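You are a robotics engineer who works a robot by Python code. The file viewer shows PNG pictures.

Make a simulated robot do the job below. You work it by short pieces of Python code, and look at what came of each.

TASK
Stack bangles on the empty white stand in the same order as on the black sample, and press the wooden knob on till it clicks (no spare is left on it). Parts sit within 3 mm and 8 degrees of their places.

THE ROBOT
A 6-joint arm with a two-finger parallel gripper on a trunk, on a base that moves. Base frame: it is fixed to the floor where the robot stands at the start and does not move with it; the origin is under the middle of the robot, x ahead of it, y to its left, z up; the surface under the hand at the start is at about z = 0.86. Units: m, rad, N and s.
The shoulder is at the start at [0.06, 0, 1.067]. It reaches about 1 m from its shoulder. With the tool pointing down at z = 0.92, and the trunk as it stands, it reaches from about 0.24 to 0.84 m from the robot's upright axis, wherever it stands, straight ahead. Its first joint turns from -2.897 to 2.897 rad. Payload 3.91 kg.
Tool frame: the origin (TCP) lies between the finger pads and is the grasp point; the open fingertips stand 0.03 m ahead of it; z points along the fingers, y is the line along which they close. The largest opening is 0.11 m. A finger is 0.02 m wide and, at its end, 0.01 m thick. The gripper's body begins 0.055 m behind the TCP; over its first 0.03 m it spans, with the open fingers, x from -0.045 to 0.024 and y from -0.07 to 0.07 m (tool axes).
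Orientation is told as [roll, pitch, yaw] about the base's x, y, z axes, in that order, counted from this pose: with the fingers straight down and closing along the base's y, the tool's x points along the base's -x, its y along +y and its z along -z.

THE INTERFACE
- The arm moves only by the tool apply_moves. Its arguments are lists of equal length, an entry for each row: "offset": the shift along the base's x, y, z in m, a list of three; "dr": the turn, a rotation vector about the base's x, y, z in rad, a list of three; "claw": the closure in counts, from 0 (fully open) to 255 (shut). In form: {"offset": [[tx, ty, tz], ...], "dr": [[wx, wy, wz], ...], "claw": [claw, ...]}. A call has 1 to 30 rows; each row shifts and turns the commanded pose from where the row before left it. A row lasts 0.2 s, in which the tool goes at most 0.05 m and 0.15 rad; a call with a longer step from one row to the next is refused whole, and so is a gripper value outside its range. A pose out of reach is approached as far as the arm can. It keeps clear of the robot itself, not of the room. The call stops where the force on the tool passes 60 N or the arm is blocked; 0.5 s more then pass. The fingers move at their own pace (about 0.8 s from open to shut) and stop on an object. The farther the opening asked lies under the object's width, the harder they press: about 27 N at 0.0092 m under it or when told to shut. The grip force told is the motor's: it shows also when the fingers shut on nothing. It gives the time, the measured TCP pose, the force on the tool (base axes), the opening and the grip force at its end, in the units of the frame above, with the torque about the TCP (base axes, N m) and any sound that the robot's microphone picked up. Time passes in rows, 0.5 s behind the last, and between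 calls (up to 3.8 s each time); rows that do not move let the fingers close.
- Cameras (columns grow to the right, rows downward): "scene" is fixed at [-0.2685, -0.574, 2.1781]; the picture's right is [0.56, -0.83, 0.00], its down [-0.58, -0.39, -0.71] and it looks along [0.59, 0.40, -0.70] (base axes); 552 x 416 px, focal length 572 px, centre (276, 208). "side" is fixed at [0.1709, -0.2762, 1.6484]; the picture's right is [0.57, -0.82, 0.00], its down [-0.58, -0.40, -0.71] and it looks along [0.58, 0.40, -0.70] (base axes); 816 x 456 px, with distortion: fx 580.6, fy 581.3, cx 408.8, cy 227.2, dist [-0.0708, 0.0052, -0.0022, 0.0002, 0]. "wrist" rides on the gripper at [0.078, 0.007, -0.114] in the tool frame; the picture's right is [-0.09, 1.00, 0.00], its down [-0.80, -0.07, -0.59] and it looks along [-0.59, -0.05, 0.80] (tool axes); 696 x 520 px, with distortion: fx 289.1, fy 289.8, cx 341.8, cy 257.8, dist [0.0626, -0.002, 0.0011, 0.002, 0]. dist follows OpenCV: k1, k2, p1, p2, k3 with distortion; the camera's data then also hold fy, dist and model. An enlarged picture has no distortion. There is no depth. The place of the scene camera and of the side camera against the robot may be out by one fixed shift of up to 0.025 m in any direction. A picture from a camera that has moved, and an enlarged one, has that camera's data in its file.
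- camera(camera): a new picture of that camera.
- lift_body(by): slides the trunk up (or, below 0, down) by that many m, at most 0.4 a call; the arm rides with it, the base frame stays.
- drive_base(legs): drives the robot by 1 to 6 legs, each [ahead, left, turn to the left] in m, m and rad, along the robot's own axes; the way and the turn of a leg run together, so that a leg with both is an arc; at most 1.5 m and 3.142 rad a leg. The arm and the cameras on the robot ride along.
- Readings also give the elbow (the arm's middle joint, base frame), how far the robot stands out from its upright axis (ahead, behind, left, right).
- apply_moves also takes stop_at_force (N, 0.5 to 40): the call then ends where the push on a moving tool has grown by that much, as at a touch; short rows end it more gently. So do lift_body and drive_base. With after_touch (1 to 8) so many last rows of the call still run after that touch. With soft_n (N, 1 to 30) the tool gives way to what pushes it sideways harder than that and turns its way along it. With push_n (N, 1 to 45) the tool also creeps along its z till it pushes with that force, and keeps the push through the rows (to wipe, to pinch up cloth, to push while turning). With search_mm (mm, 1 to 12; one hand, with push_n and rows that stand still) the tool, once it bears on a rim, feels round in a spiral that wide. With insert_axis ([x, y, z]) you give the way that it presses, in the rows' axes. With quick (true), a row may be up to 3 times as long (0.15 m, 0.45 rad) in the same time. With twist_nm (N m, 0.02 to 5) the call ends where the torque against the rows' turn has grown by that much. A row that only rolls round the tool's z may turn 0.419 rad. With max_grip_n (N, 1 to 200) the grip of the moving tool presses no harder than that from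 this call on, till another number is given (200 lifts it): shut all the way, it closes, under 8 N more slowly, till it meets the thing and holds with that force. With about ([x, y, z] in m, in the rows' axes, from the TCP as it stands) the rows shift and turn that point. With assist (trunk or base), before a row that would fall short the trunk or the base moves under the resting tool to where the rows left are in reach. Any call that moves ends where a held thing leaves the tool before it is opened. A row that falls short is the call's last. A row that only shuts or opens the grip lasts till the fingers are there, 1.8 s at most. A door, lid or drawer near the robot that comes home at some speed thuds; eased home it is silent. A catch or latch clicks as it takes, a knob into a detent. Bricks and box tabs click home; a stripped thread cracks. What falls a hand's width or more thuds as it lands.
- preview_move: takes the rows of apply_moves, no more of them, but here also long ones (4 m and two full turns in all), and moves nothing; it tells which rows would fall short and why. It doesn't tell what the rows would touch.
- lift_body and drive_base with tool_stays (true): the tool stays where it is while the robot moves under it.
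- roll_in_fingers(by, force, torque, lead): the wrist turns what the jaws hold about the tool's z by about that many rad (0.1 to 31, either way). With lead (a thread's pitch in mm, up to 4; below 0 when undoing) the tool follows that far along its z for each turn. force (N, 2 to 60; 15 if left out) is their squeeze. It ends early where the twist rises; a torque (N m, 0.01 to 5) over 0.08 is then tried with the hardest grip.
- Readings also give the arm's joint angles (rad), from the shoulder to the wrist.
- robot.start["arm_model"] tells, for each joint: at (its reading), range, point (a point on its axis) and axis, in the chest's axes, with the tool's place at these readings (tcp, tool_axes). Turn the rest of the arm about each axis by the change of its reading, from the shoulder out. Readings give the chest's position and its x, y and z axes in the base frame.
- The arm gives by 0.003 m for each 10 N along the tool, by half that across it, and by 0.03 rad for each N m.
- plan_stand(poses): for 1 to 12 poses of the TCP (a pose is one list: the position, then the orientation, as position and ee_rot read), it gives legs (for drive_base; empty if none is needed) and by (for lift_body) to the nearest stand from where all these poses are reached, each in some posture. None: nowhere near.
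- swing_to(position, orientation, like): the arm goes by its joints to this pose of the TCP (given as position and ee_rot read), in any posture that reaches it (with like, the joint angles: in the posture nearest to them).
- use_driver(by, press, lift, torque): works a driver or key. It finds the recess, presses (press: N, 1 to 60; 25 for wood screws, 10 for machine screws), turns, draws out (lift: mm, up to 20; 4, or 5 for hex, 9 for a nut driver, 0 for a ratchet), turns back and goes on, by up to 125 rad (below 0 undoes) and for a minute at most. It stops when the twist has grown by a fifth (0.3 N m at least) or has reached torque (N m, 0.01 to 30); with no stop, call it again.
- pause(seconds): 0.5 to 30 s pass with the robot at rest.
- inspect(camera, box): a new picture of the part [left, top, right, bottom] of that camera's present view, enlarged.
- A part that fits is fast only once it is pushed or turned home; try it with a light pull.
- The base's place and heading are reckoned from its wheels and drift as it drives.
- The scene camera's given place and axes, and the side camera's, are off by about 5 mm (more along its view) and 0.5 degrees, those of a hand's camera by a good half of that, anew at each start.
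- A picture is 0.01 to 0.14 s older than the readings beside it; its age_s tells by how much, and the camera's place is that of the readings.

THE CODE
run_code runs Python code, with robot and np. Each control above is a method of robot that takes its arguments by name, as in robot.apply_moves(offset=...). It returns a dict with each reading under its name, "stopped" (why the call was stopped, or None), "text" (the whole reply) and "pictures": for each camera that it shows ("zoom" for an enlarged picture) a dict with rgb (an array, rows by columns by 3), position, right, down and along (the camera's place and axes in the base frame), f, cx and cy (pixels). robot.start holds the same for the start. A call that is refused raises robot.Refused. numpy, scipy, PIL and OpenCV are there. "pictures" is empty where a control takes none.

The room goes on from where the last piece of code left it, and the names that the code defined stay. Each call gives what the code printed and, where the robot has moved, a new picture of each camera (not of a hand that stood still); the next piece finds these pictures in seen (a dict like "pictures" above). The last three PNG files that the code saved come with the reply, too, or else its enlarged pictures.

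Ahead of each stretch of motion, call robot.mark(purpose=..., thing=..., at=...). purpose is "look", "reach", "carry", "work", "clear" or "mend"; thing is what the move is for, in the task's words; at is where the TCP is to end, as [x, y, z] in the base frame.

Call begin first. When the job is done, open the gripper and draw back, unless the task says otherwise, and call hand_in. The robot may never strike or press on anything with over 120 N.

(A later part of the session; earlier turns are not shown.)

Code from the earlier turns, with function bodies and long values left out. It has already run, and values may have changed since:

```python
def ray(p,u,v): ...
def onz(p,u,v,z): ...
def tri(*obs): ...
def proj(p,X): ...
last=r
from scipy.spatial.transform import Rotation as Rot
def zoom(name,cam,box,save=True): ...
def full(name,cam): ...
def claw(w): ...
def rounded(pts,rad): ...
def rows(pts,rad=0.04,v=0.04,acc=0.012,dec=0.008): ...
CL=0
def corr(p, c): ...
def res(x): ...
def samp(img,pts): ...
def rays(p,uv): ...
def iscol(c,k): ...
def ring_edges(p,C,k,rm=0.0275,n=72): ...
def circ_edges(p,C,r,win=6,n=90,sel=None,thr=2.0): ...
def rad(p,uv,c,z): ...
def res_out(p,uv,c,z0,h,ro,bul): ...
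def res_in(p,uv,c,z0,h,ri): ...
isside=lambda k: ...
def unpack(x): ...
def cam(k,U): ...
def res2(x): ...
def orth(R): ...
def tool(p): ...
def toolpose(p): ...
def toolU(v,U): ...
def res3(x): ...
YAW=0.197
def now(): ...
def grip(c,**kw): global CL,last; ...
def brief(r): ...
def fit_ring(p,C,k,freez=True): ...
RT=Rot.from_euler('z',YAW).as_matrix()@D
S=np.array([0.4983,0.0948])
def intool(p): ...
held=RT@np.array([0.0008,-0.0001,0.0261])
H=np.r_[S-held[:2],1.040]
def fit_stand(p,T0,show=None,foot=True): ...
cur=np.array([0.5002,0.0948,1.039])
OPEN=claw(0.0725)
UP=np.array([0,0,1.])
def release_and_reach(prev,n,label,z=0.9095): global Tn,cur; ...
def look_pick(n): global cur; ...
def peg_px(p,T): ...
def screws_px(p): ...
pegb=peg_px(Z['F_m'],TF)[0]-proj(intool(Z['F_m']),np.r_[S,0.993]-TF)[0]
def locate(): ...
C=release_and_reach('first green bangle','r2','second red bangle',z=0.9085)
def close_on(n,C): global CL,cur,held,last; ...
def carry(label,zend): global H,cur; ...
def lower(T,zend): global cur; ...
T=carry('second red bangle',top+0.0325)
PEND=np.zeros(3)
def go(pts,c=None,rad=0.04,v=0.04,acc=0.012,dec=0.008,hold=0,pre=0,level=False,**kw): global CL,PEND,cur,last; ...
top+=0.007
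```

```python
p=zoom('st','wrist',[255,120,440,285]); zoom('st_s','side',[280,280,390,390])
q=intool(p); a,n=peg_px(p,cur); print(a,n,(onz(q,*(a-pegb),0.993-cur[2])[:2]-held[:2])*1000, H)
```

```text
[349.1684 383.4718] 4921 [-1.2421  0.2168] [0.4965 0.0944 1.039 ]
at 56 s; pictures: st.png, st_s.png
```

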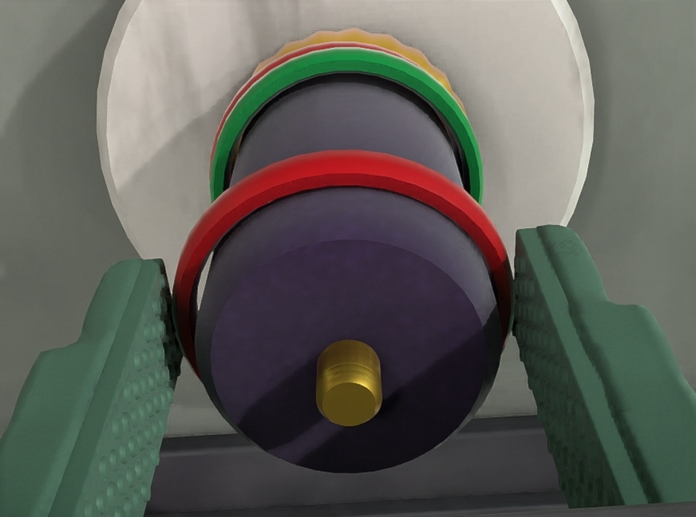

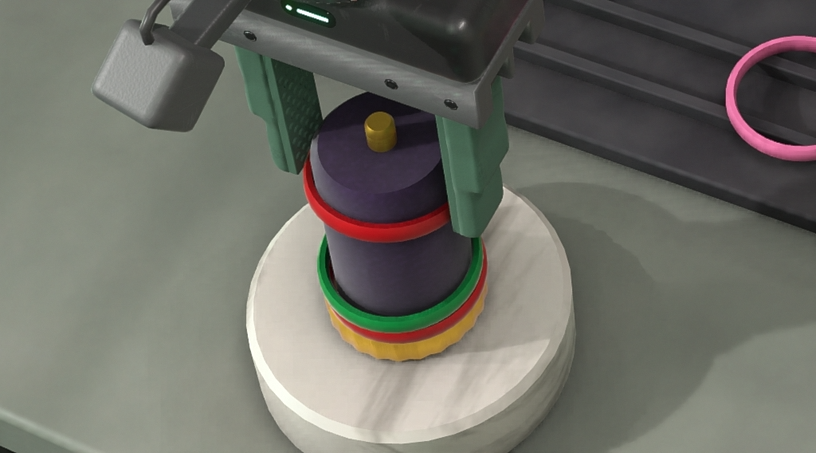

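```python
cur=np.r_[H[:2]+np.array([0.00124,-0.0004]),0.9955]
go([np.r_[H[:2]+[-0.0002,0],0.9925],np.r_[H[:2]+[-0.0003,0],top+0.033]],rad=0.002,v=0.005,acc=0.003,dec=0.004,stop_at_force=4)
zoom('down','wrist',[245,130,450,280]); zoom('st_s','side',[280,280,390,390]);
```

```text
pos [0.4957 0.0953 0.9555] rot [-0.007 -0.003  0.203] F [0.0, -0.3, 0.5] T [-0.01, 0.03, -0.01] w 0.0589 g 7.5 stop None t 58.2
   reading-aim mm [-0.5  0.9 -1. ]
at 58 s; pictures: scene, wrist, side, down.png, st_s.png
```

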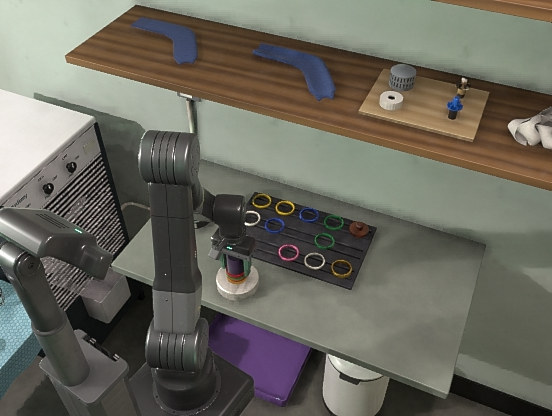

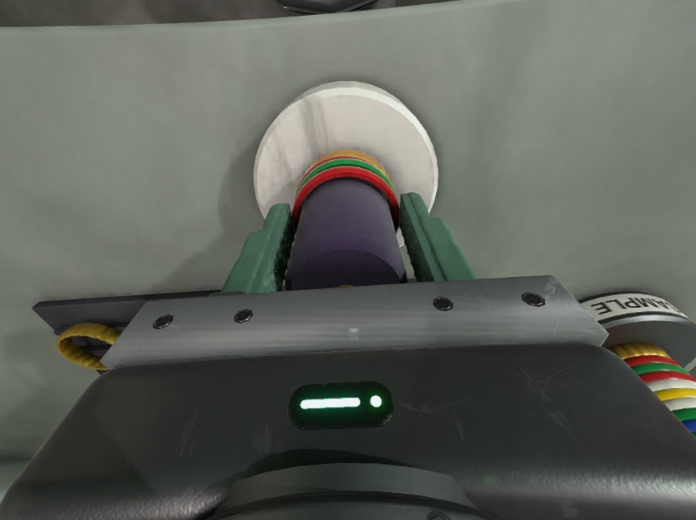

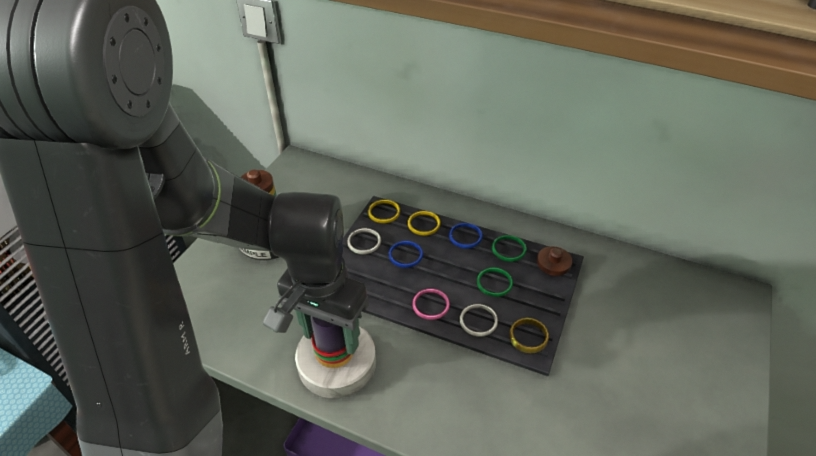

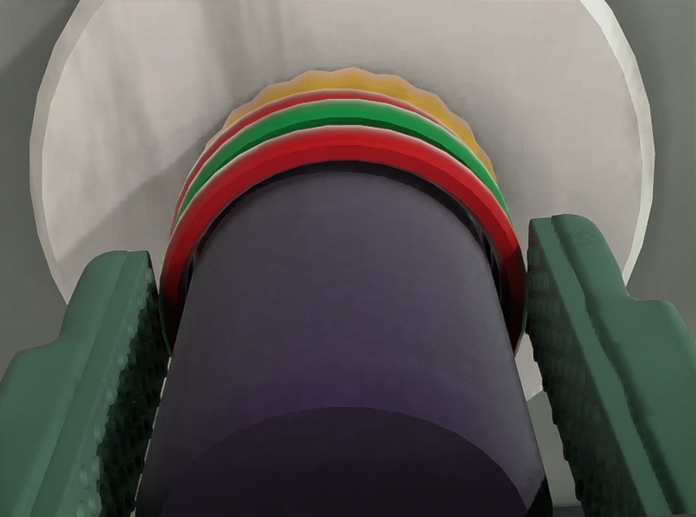

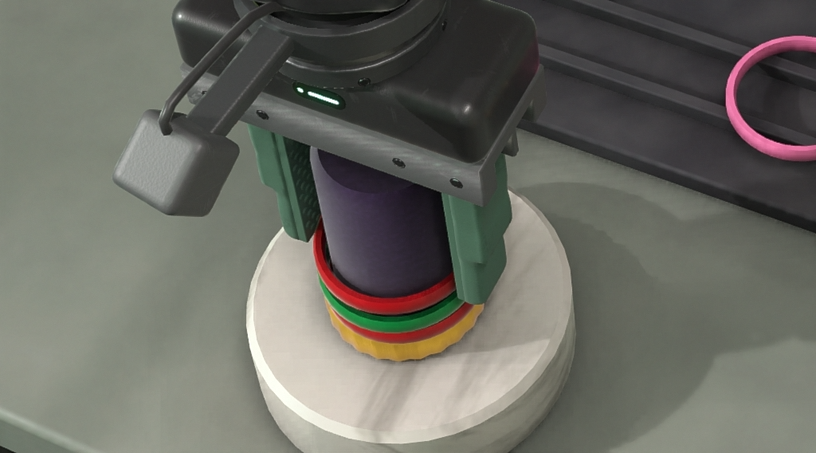

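```python
top+=0.007
def lower(T,zend):
    global cur
    assert np.abs(T-cur).max()<0.005
    cur=T.copy(); k=(1.027-zend)/0.08; A=H[:2]+[-0.0005,-0.0001]
    go([np.r_[A,1.027],np.r_[A+np.array([0,-0.0003])*k,zend]],rad=0.004,v=0.005,acc=0.005,dec=0.004,stop_at_force=4)
    assert last['stopped'] is None
    zoom('down','wrist',[245,130,450,280])
PEND=np.array([0.0065,0.002,-0.007])
C=release_and_reach('second red bangle','w2','first white bangle',z=0.9085)
zoom('stand','side',[285,295,390,400]); print(top)
```

```text
pos [0.4948 0.0953 0.9566] rot [-0.007 -0.001  0.203] F [-0.3, 0.5, -0.7] T [0.04, -0.05, -0.01] w 0.0719 g 0.1 stop None t 59.0
  > mean force: [0.18, -0.33, -0.1]
pos [ 0.6763 -0.0503  0.9089] rot [-0.004  0.     0.196] F [0.1, -0.5, 0.6] T [-0.01, 0.01, -0.01] w 0.0719 g 0.1 stop None t 62.3
   reading-aim mm [-1.8 -1.   0.4]
ring in tool mm [-1.4 -0.6 26.2] 104 0.11 tcp-aim [-1.5  0.3  1.3]
0.9305
at 62 s; pictures: scene, wrist, side, pick.png, stand.png
```

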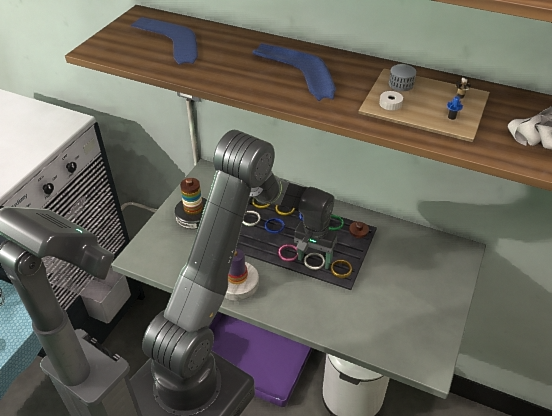

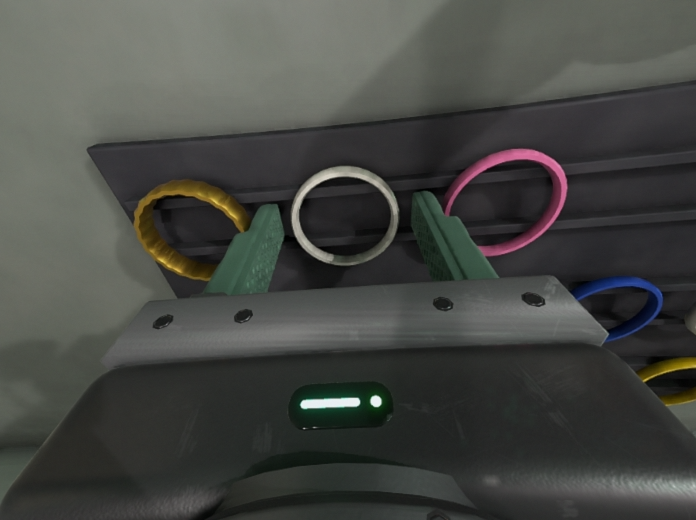

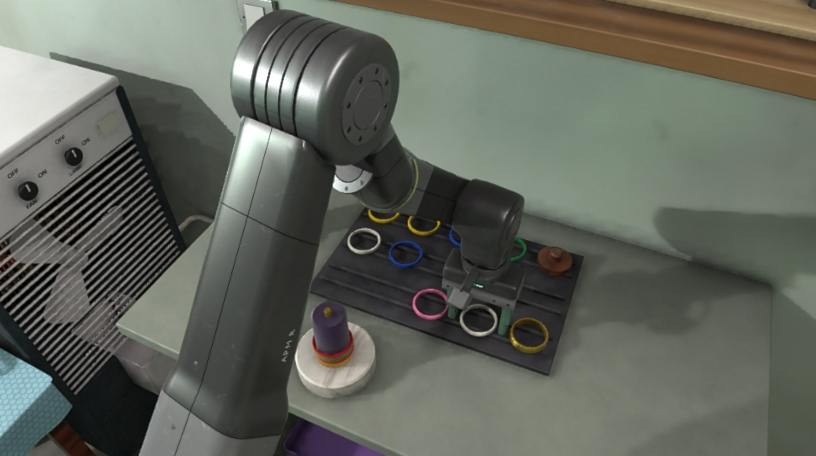

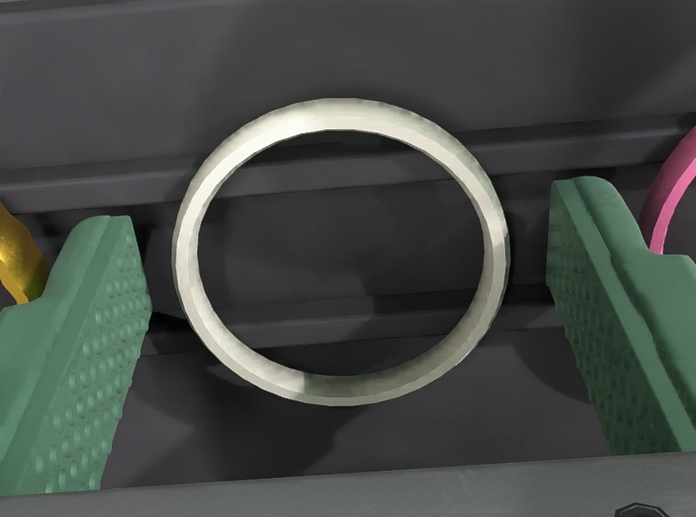

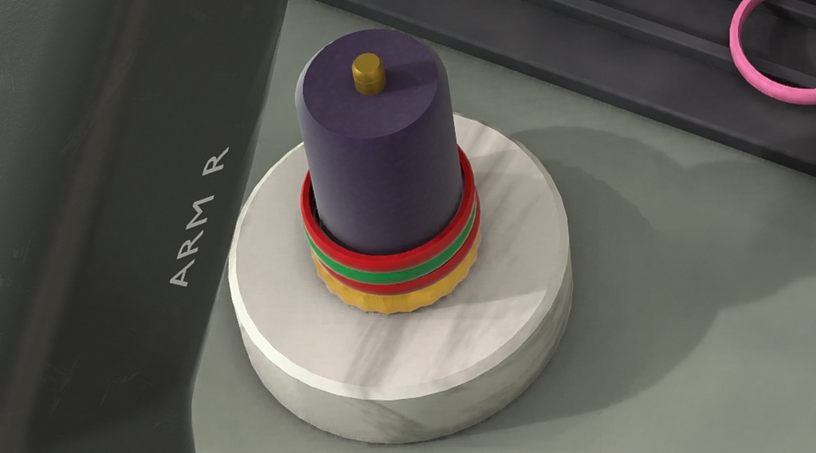

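```python
close_on('w2',C)
T=carry('first white bangle',top+0.0325)
```

```text
pos [ 0.6761 -0.05    0.9091] rot [-0.001 -0.003  0.196] F [-0.8, 0.7, 0.2] T [-0.01, 0.0, -0.02] w 0.0588 g 8.1 stop None t 63.7
  > mean force: [0.12, -0.27, 0.07]
held in tool mm [-0.6  0.1 26. ] 89 0.1
pos [0.4996 0.0945 1.0366] rot [-0.001 -0.003  0.196] F [0.7, -0.3, -0.6] T [0.0, -0.01, 0.0] w 0.0588 g 7.9 stop None t 66.6
   reading-aim mm [ 1.9 -0.1 -2.4]
over stand: tcp-aim mm [ 1.  -0.2 -1.5] res [-0.7  1.3  0.9 -0.7  0.9 -0.7 -0.7 -0.1  0.8] peg px 3120 rim fit [ 0.8 -0.5 -0.9]
at 67 s; pictures: scene, wrist, side, over.png, over_s.png
```

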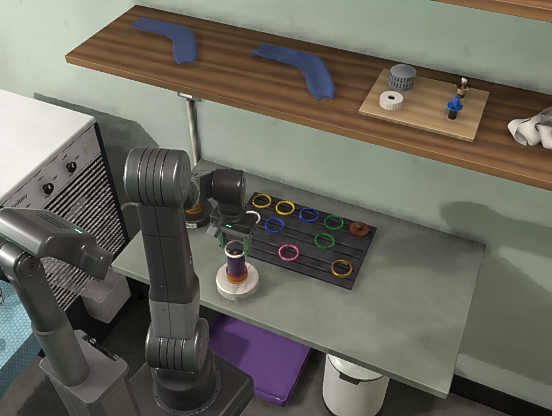

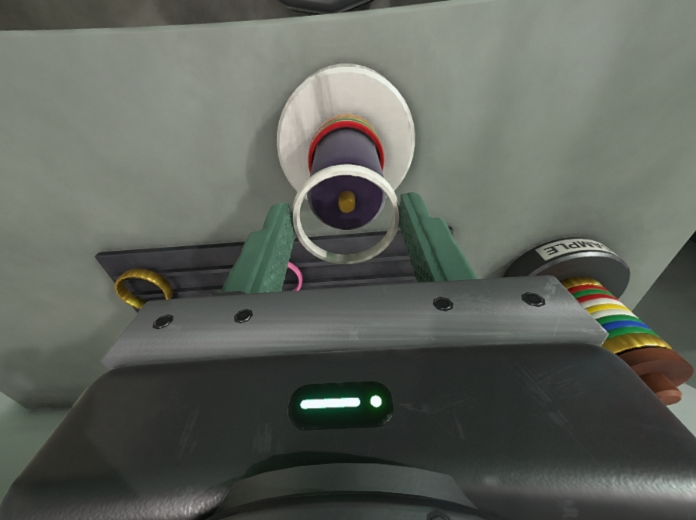

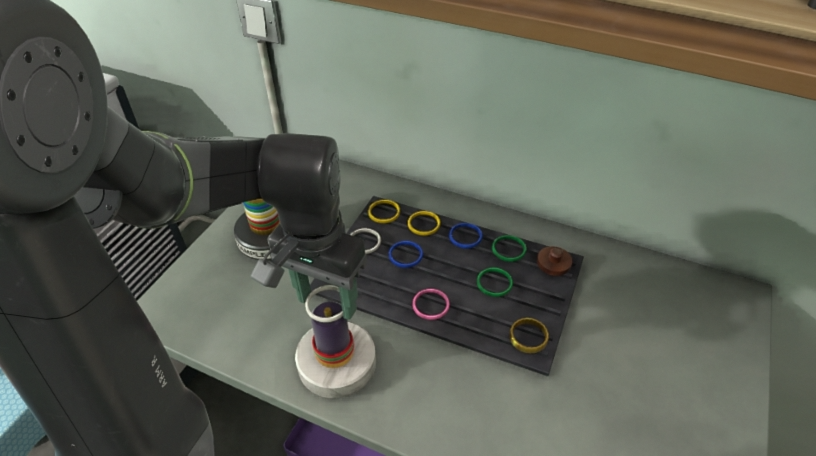

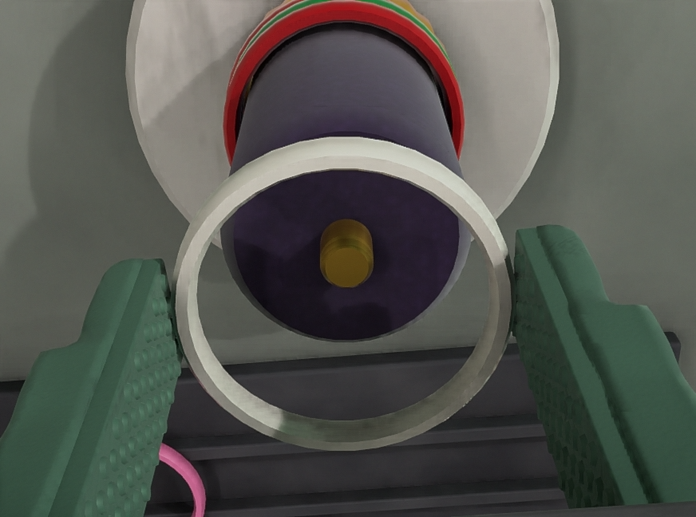

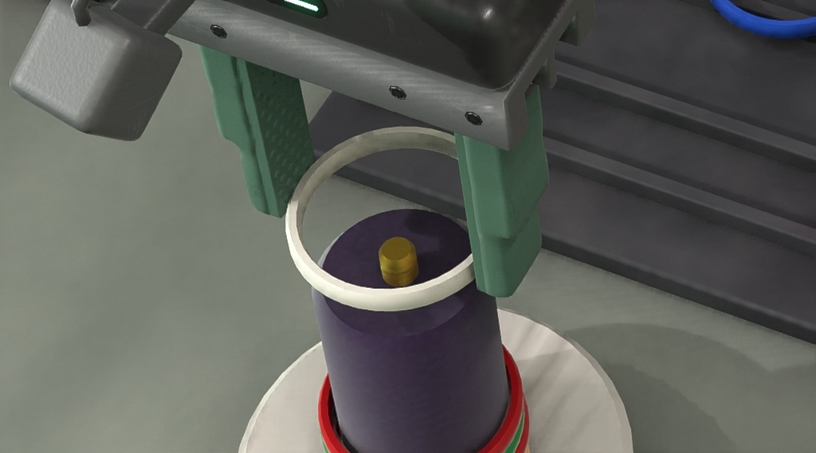

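```python
lower(T,top+0.0325); top+=0.007
C=release_and_reach('first white bangle','y2','yellow bangle',z=0.9085)
zoom('stand','side',[285,295,390,400]);
```

```text
pos [0.4966 0.0947 0.9624] rot [-0.001 -0.003  0.196] F [0.3, 0.5, -0.2] T [0.02, 0.01, 0.04] w 0.0588 g 8.5 stop None t 70.3
   reading-aim mm [-0.6  0.5 -0.6]
pos [0.496  0.0947 0.9639] rot [-0.001 -0.001  0.196] F [0.1, -0.4, -1.1] T [0.0, 0.02, 0.01] w 0.0725 g 0.0 stop None t 71.1
  > mean force: [0.05, 0.02, -0.3]
pos [0.8122 0.1449 0.9075] rot [-0.001 -0.001  0.196] F [0.6, 0.2, 1.4] T [0.01, 0.04, -0.01] w 0.0725 g 0.1 stop None t 74.5
   reading-aim mm [ 0.2  1.3 -1. ]
ring in tool mm [-1.3 -0.2 26. ] 120 0.09 tcp-aim [-1.3 -0.   1.1]
at 75 s; pictures: scene, wrist, side, down.png, pick.png, stand.png
```

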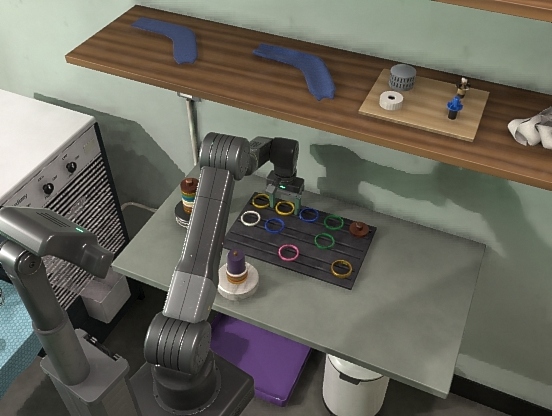

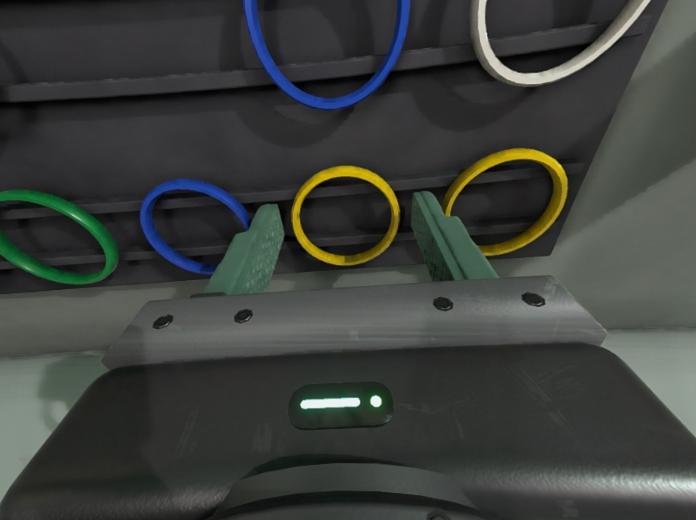

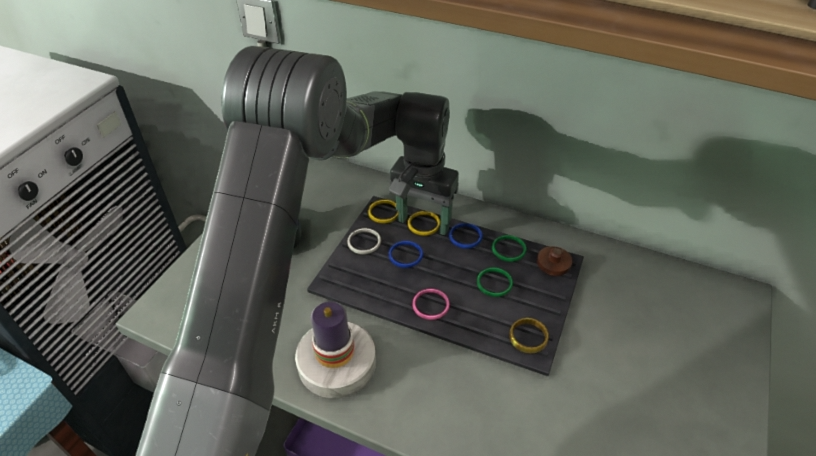

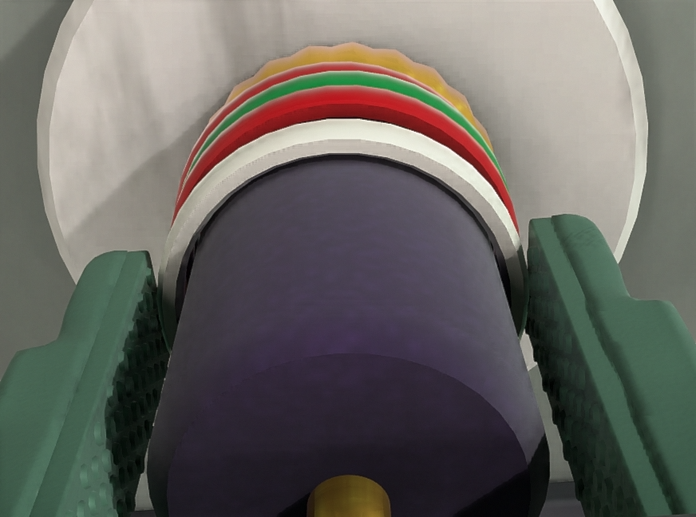

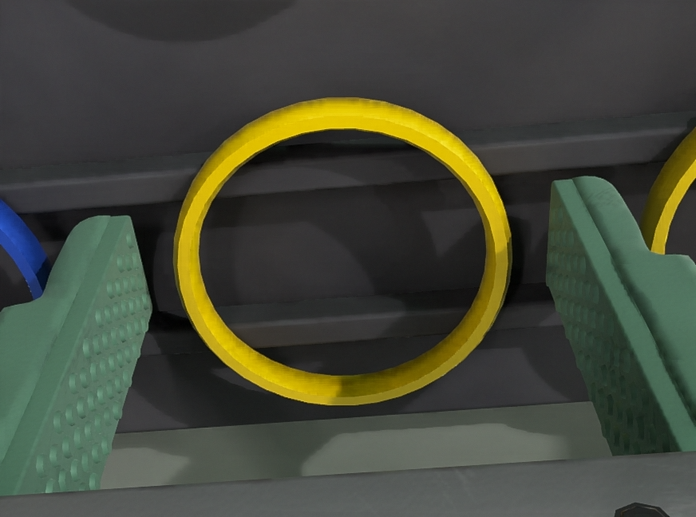

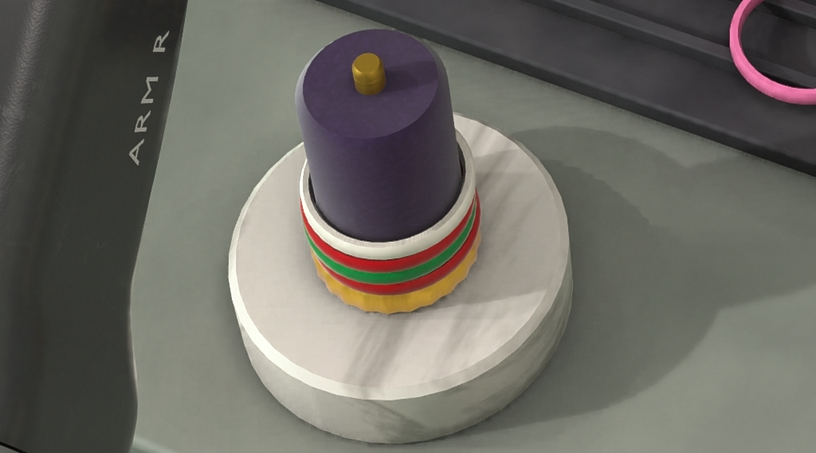

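```python
def cycle(n,label,nxt,nlabel,z=0.9085):
    global C,top,T
    close_on(n,C)
    T=carry(label,top+0.0325)
    assert np.abs(T-np.array(last['position'])).max()<0.003
    lower(T,top+0.0325); top+=0.007
    C=release_and_reach(label,nxt,nlabel,z=z)
    zoom('stand','side',[285,295,390,400])
cycle('y2','yellow bangle','w1','second white bangle')
```

```text
pos [0.8117 0.1443 0.908 ] rot [-0.001 -0.003  0.196] F [-0.4, 0.1, 0.4] T [0.03, 0.01, 0.03] w 0.0591 g 7.8 stop None t 75.9
  > mean force: [-0.3, 0.14, 0.11]
held in tool mm [-1.   0.1 26.2] 102 0.09
pos [0.4994 0.0944 1.0384] rot [-0.003 -0.001  0.196] F [0.0, 0.1, -0.8] T [0.01, 0.02, 0.01] w 0.0591 g 7.4 stop None t 79.2
   reading-aim mm [ 2.1 -0.1 -0.6]
over stand: tcp-aim mm [ 1.3 -0.5 -0.1] res [-0.5  0.7  0.6 -0.3  0.4 -0.4 -0.6 -0.3  0.4] peg px 3095 rim fit [ 0.9 -0.8  0.3]
pos [0.4976 0.0956 0.9698] rot [-0.003 -0.001  0.196] F [0.2, 0.3, -1.3] T [0.0, -0.04, 0.01] w 0.0591 g 7.4 stop None t 82.6
   reading-aim mm [ 0.8  1.4 -0.2]
pos [0.4973 0.0955 0.9694] rot [-0.002  0.     0.194] F [0.3, 0.0, 0.5] T [0.0, 0.05, -0.02] w 0.0719 g 0.0 stop None t 83.1
  > mean force: [0.08, -0.14, -0.09]
pos [0.7124 0.2099 0.9059] rot [-0.002  0.     0.194] F [0.0, -0.1, 0.8] T [0.01, -0.01, 0.02] w 0.0719 g 0.2 stop None t 86.4
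   reading-aim mm [-0.8  2.7 -2.6]
ring in tool mm [-1.1 -1.7 25.7] 106 0.1 tcp-aim [-1.4  1.4  0.8]
at 86 s; pictures: scene, wrist, side, down.png, pick.png, stand.png
```

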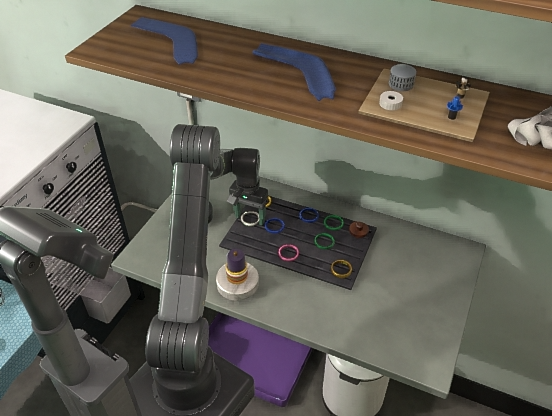

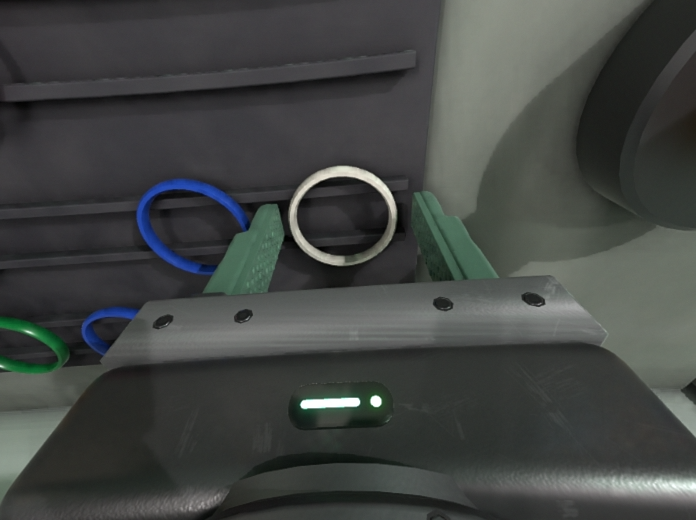

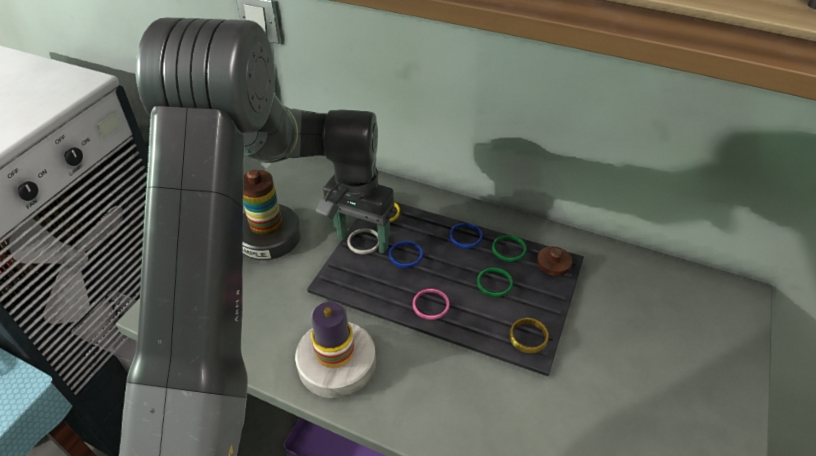

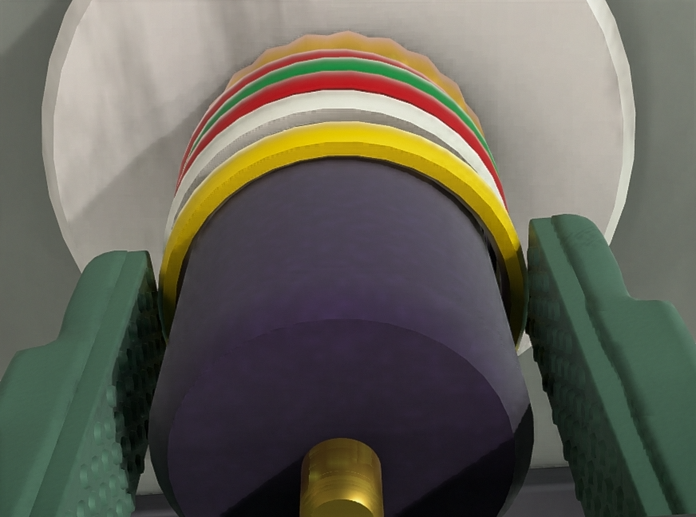

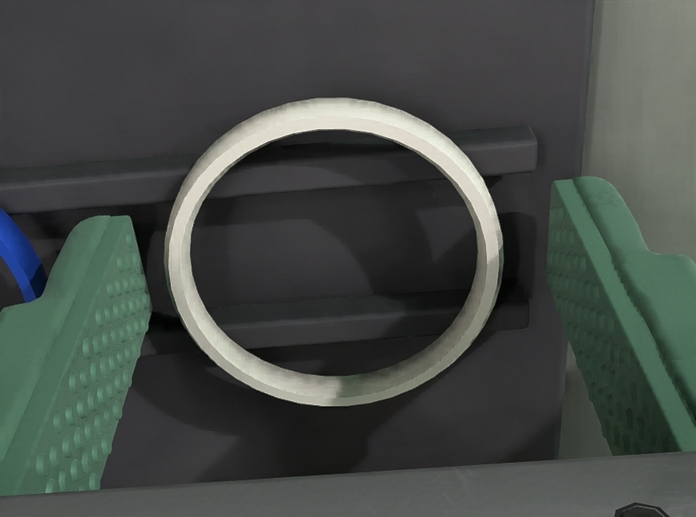

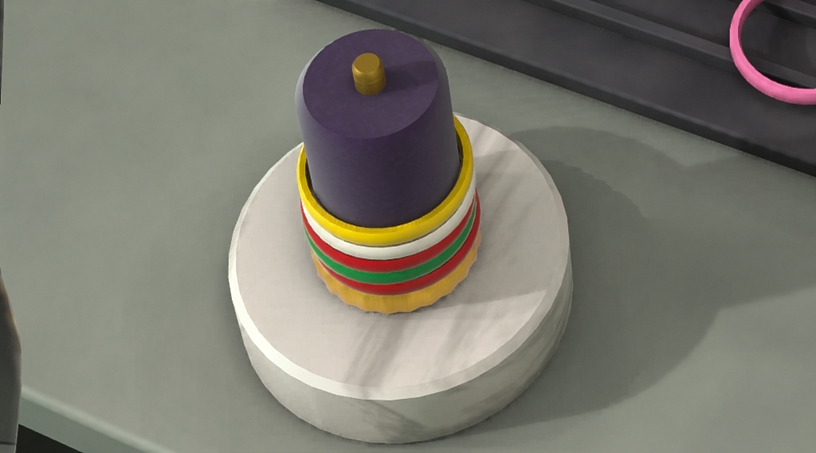

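```python
def lower(T,zend):
    global cur
    assert np.abs(T-cur).max()<0.005
    cur=T.copy(); k=(1.027-zend)/0.08; A=H[:2]+[-0.0007,-0.0003]
    go([np.r_[A,1.027],np.r_[A+np.array([0,-0.0003])*k,zend]],rad=0.004,v=0.005,acc=0.005,dec=0.004,stop_at_force=4)
    assert last['stopped'] is None
    zoom('down','wrist',[245,130,450,280])
cycle('w1','second white bangle','g2','second green bangle')
```

```text
pos [0.7117 0.2093 0.9075] rot [-0.004 -0.001  0.194] F [-0.1, 0.4, 1.0] T [0.05, -0.01, -0.01] w 0.0592 g 7.9 stop None t 88.0
  > mean force: [0.08, 0.15, 0.44]
held in tool mm [-1.   0.3 25.7] 89 0.11
pos [0.4985 0.0957 1.0374] rot [-0.004 -0.001  0.194] F [-0.8, 0.5, -1.2] T [0.01, 0.01, -0.02] w 0.0592 g 7.6 stop None t 90.9
   reading-aim mm [ 1.2  1.4 -1.6]
over stand: tcp-aim mm [ 1.2  0.2 -0.7] res [-0.6  1.   0.7 -0.4  0.6 -0.6  0.1 -0.9  0.7] peg px 3127 rim fit [ 1.1 -0.2 -0.8]
pos [0.4957 0.0945 0.976 ] rot [-0.002 -0.001  0.194] F [0.6, 0.3, 0.9] T [0.04, -0.03, 0.02] w 0.0592 g 7.6 stop None t 94.1
   reading-aim mm [-0.9  0.7 -1. ]
pos [0.4959 0.0919 0.9767] rot [-0.002 -0.001  0.194] F [-0.1, -0.5, -0.5] T [0.02, 0.0, -0.01] w 0.072 g 0.1 stop None t 94.7
  > mean force: [0.39, 0.82, 0.18]
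pos [ 0.7599 -0.0341  0.905 ] rot [-0.002  0.     0.194] F [0.3, 0.7, -0.3] T [-0.02, 0.03, 0.0] w 0.072 g 0.0 stop None t 98.0
   reading-aim mm [-1.1 -1.4 -3.5]
ring in tool mm [-1.4 -0.  24.7] 122 0.08 tcp-aim [-1.4 -0.3 -0.2]
at 98 s; pictures: scene, wrist, side, down.png, pick.png, stand.png
```

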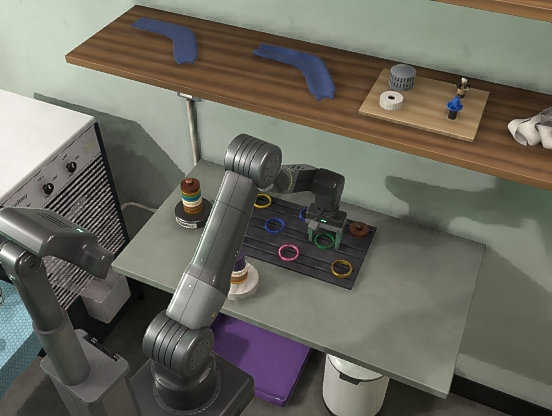

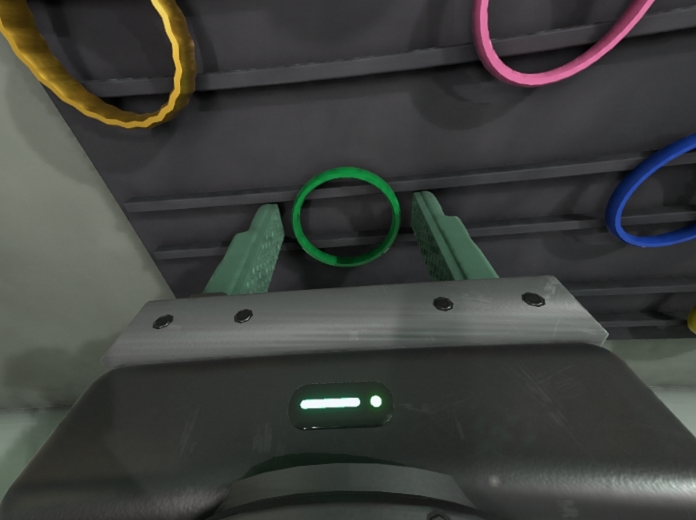

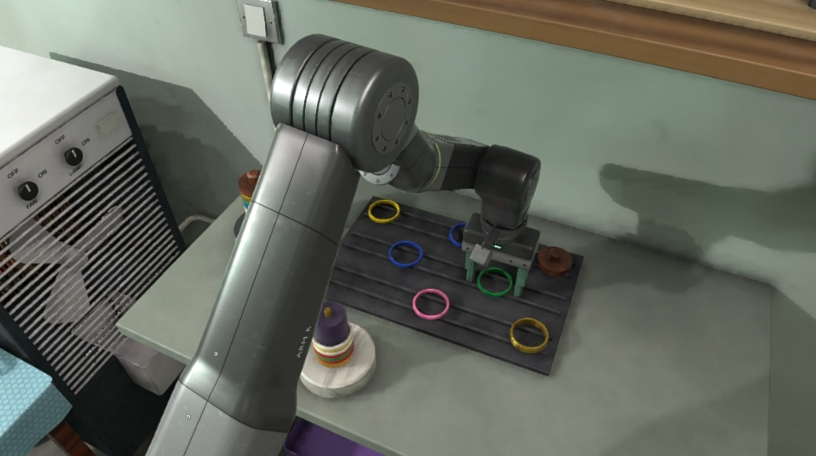

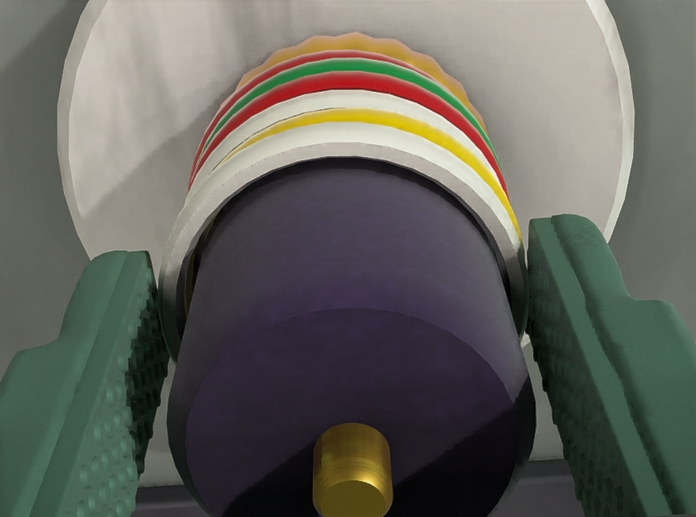

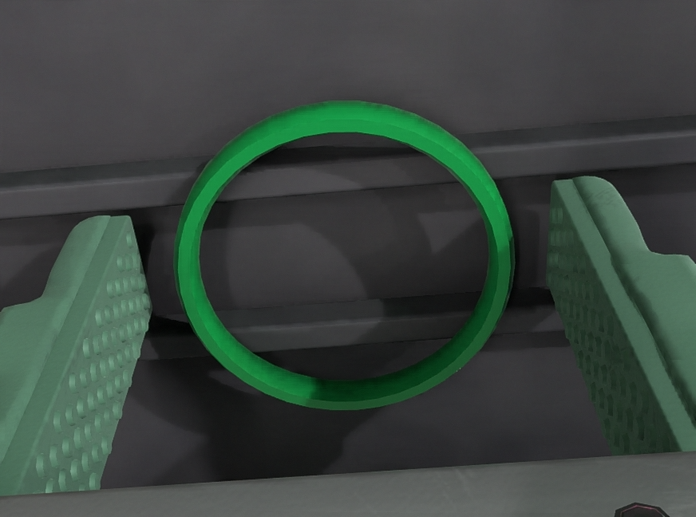

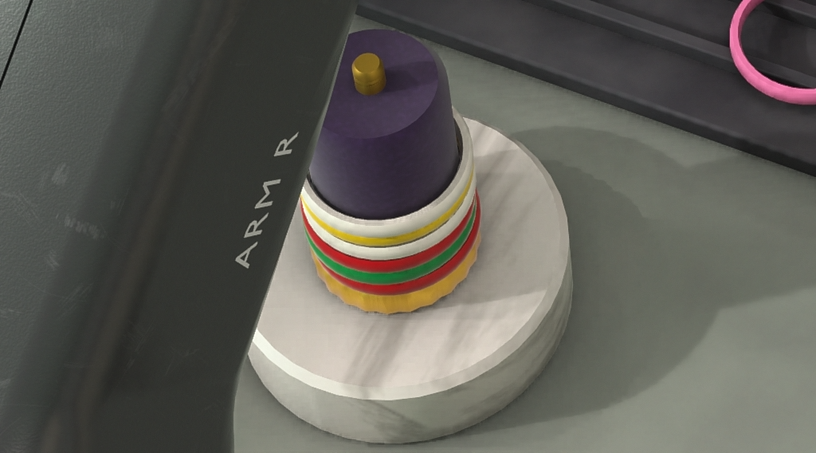

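```python
def lower(T,zend):
    global cur
    assert np.abs(T-cur).max()<0.005
    cur=T.copy(); k=(1.027-zend)/0.08; A=H[:2]+[-0.0006,-0.0001]
    go([np.r_[A,1.027],np.r_[A+np.array([0,-0.0003])*k,zend]],rad=0.004,v=0.005,acc=0.005,dec=0.004,stop_at_force=4)
    assert last['stopped'] is None
    zoom('down','wrist',[245,130,450,280])
cycle('g2','second green bangle','b1','blue bangle')
```

```text
pos [ 0.76   -0.034   0.9051] rot [ 0.003 -0.001  0.196] F [-1.1, 0.5, 0.5] T [-0.01, -0.01, 0.0] w 0.0589 g 8.0 stop None t 99.5
  > mean force: [-0.09, -0.21, 0.04]
held in tool mm [-0.8  0.  24.4] 111 0.09
pos [0.4976 0.0944 1.0389] rot [ 0.001 -0.001  0.196] F [0.8, 0.3, 0.0] T [0.01, -0.02, -0.02] w 0.0589 g 7.3 stop None t 102.7
   reading-aim mm [ 0.  -0.2 -0.1]
over stand: tcp-aim mm [ 0.5  0.2 -0.4] res [ 0.   0.5  0.2 -0.3  0.1 -0.3  0.4  0.4 -0.3] peg px 3085 rim fit [ 0.1  0.  -0. ]
pos [0.4955 0.0951 0.9832] rot [ 0.001 -0.001  0.196] F [0.7, -0.4, -1.0] T [0.02, 0.0, 0.01] w 0.0589 g 7.5 stop None t 105.5
   reading-aim mm [-1.5  0.7 -0.8]
pos [0.4951 0.095  0.9828] rot [0.001 0.001 0.196] F [-0.2, -0.4, -0.7] T [-0.02, 0.0, 0.0] w 0.072 g 0.1 stop None t 106.3
  > mean force: [0.09, 0.05, 0.29]
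pos [0.7291 0.1273 0.9069] rot [0.001 0.001 0.196] F [-0.5, 0.3, -0.1] T [-0.05, 0.0, 0.0] w 0.072 g 0.0 stop None t 109.3
   reading-aim mm [ 0.   0.2 -1.6]
ring in tool mm [-0.7  0.4 25.4] 125 0.12 tcp-aim [-0.6 -0.5  0.5]
at 109 s; pictures: scene, wrist, side, down.png, pick.png, stand.png
```

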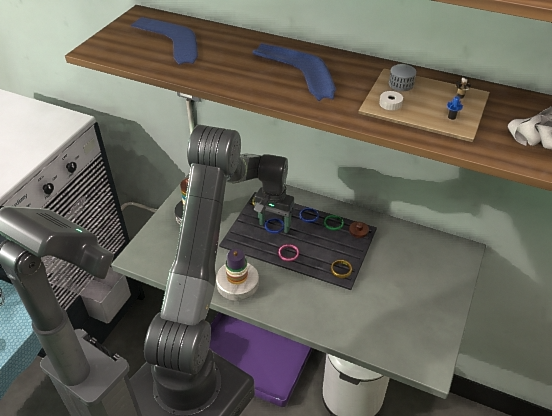

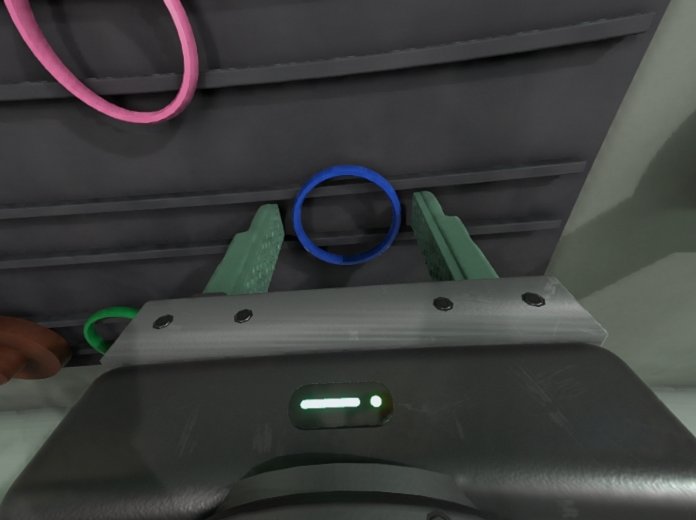

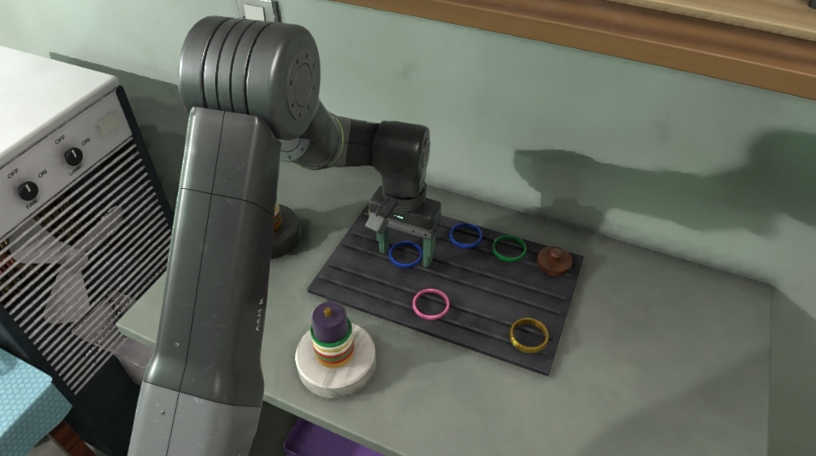

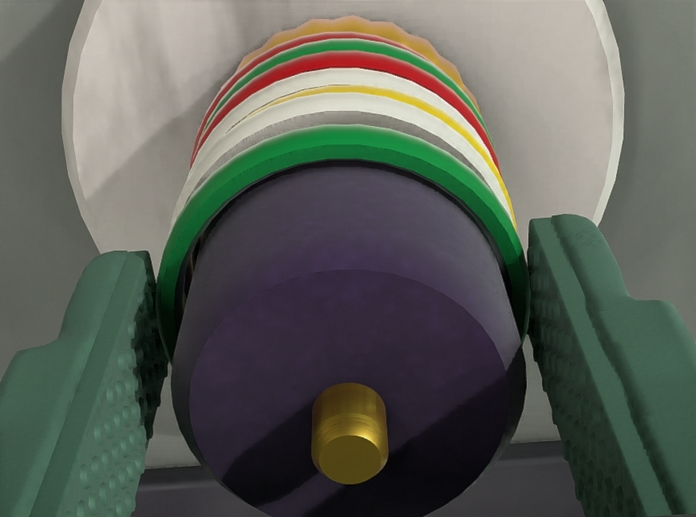

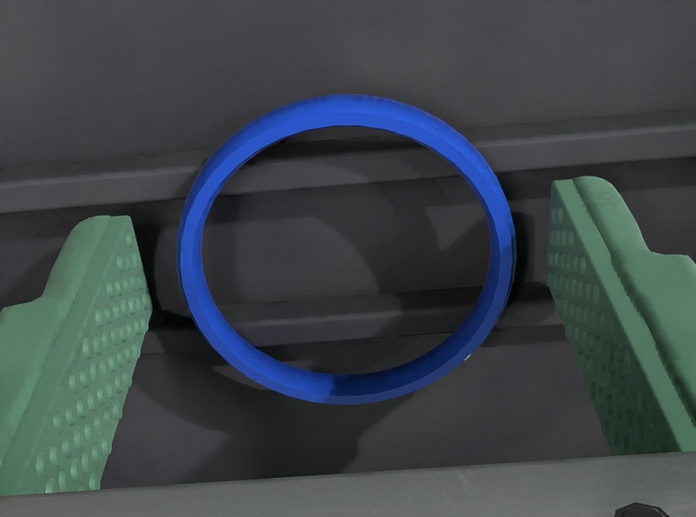

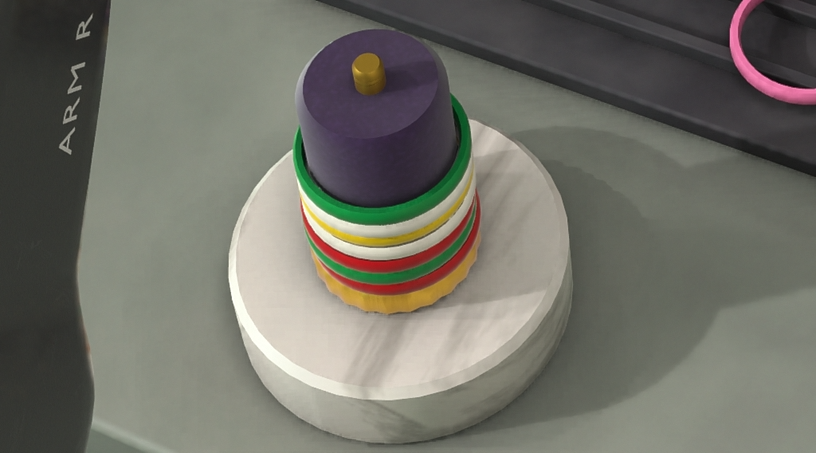

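```python
cycle('b1','blue bangle','g3','third green bangle',z=0.909)
print(top)
```

```text
pos [0.7296 0.1273 0.9074] rot [0.001 0.001 0.196] F [-0.9, -0.4, -0.3] T [-0.02, -0.01, -0.03] w 0.0593 g 8.1 stop None t 110.9
  > mean force: [-0.2, -0.05, 0.29]
held in tool mm [-0.4 -0.  26.1] 114 0.11
pos [0.4987 0.0954 1.038 ] rot [ 0.001 -0.001  0.196] F [-0.4, 0.2, -0.8] T [-0.02, 0.0, -0.01] w 0.0593 g 7.6 stop None t 114.1
   reading-aim mm [ 0.8  0.6 -1. ]
over stand: tcp-aim mm [ 0.9 -0.2 -1. ] res [-0.3  0.6  0.3 -0.3  0.2 -0.3  0.1 -0.7 -0. ] peg px 3110 rim fit [ 0.4 -0.4 -0.6]
pos [0.4969 0.0942 0.9927] rot [0.001 0.001 0.196] F [-0.2, -0.4, 0.6] T [-0.02, -0.02, -0.01] w 0.0593 g 7.9 stop None t 116.6
   reading-aim mm [-0.4 -0.3  1.7]
pos [0.4965 0.094  0.9924] rot [0.001 0.001 0.196] F [-0.4, -0.1, -0.5] T [0.01, 0.0, -0.01] w 0.0717 g 0.0 stop None t 117.6
  > mean force: [0.11, 0.08, -0.24]
pos [ 0.8435 -0.0156  0.9097] rot [0.001 0.002 0.195] F [0.0, -0.1, 0.6] T [-0.02, 0.02, 0.02] w 0.0717 g 0.1 stop None t 121.5
   reading-aim mm [-0.3  0.6  0.7]
ring in tool mm [-1.6 -0.8 27.3] 128 0.09 tcp-aim [-1.7  0.5  1.9]
0.9655
at 121 s; pictures: scene, wrist, side, down.png, pick.png, stand.png
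```

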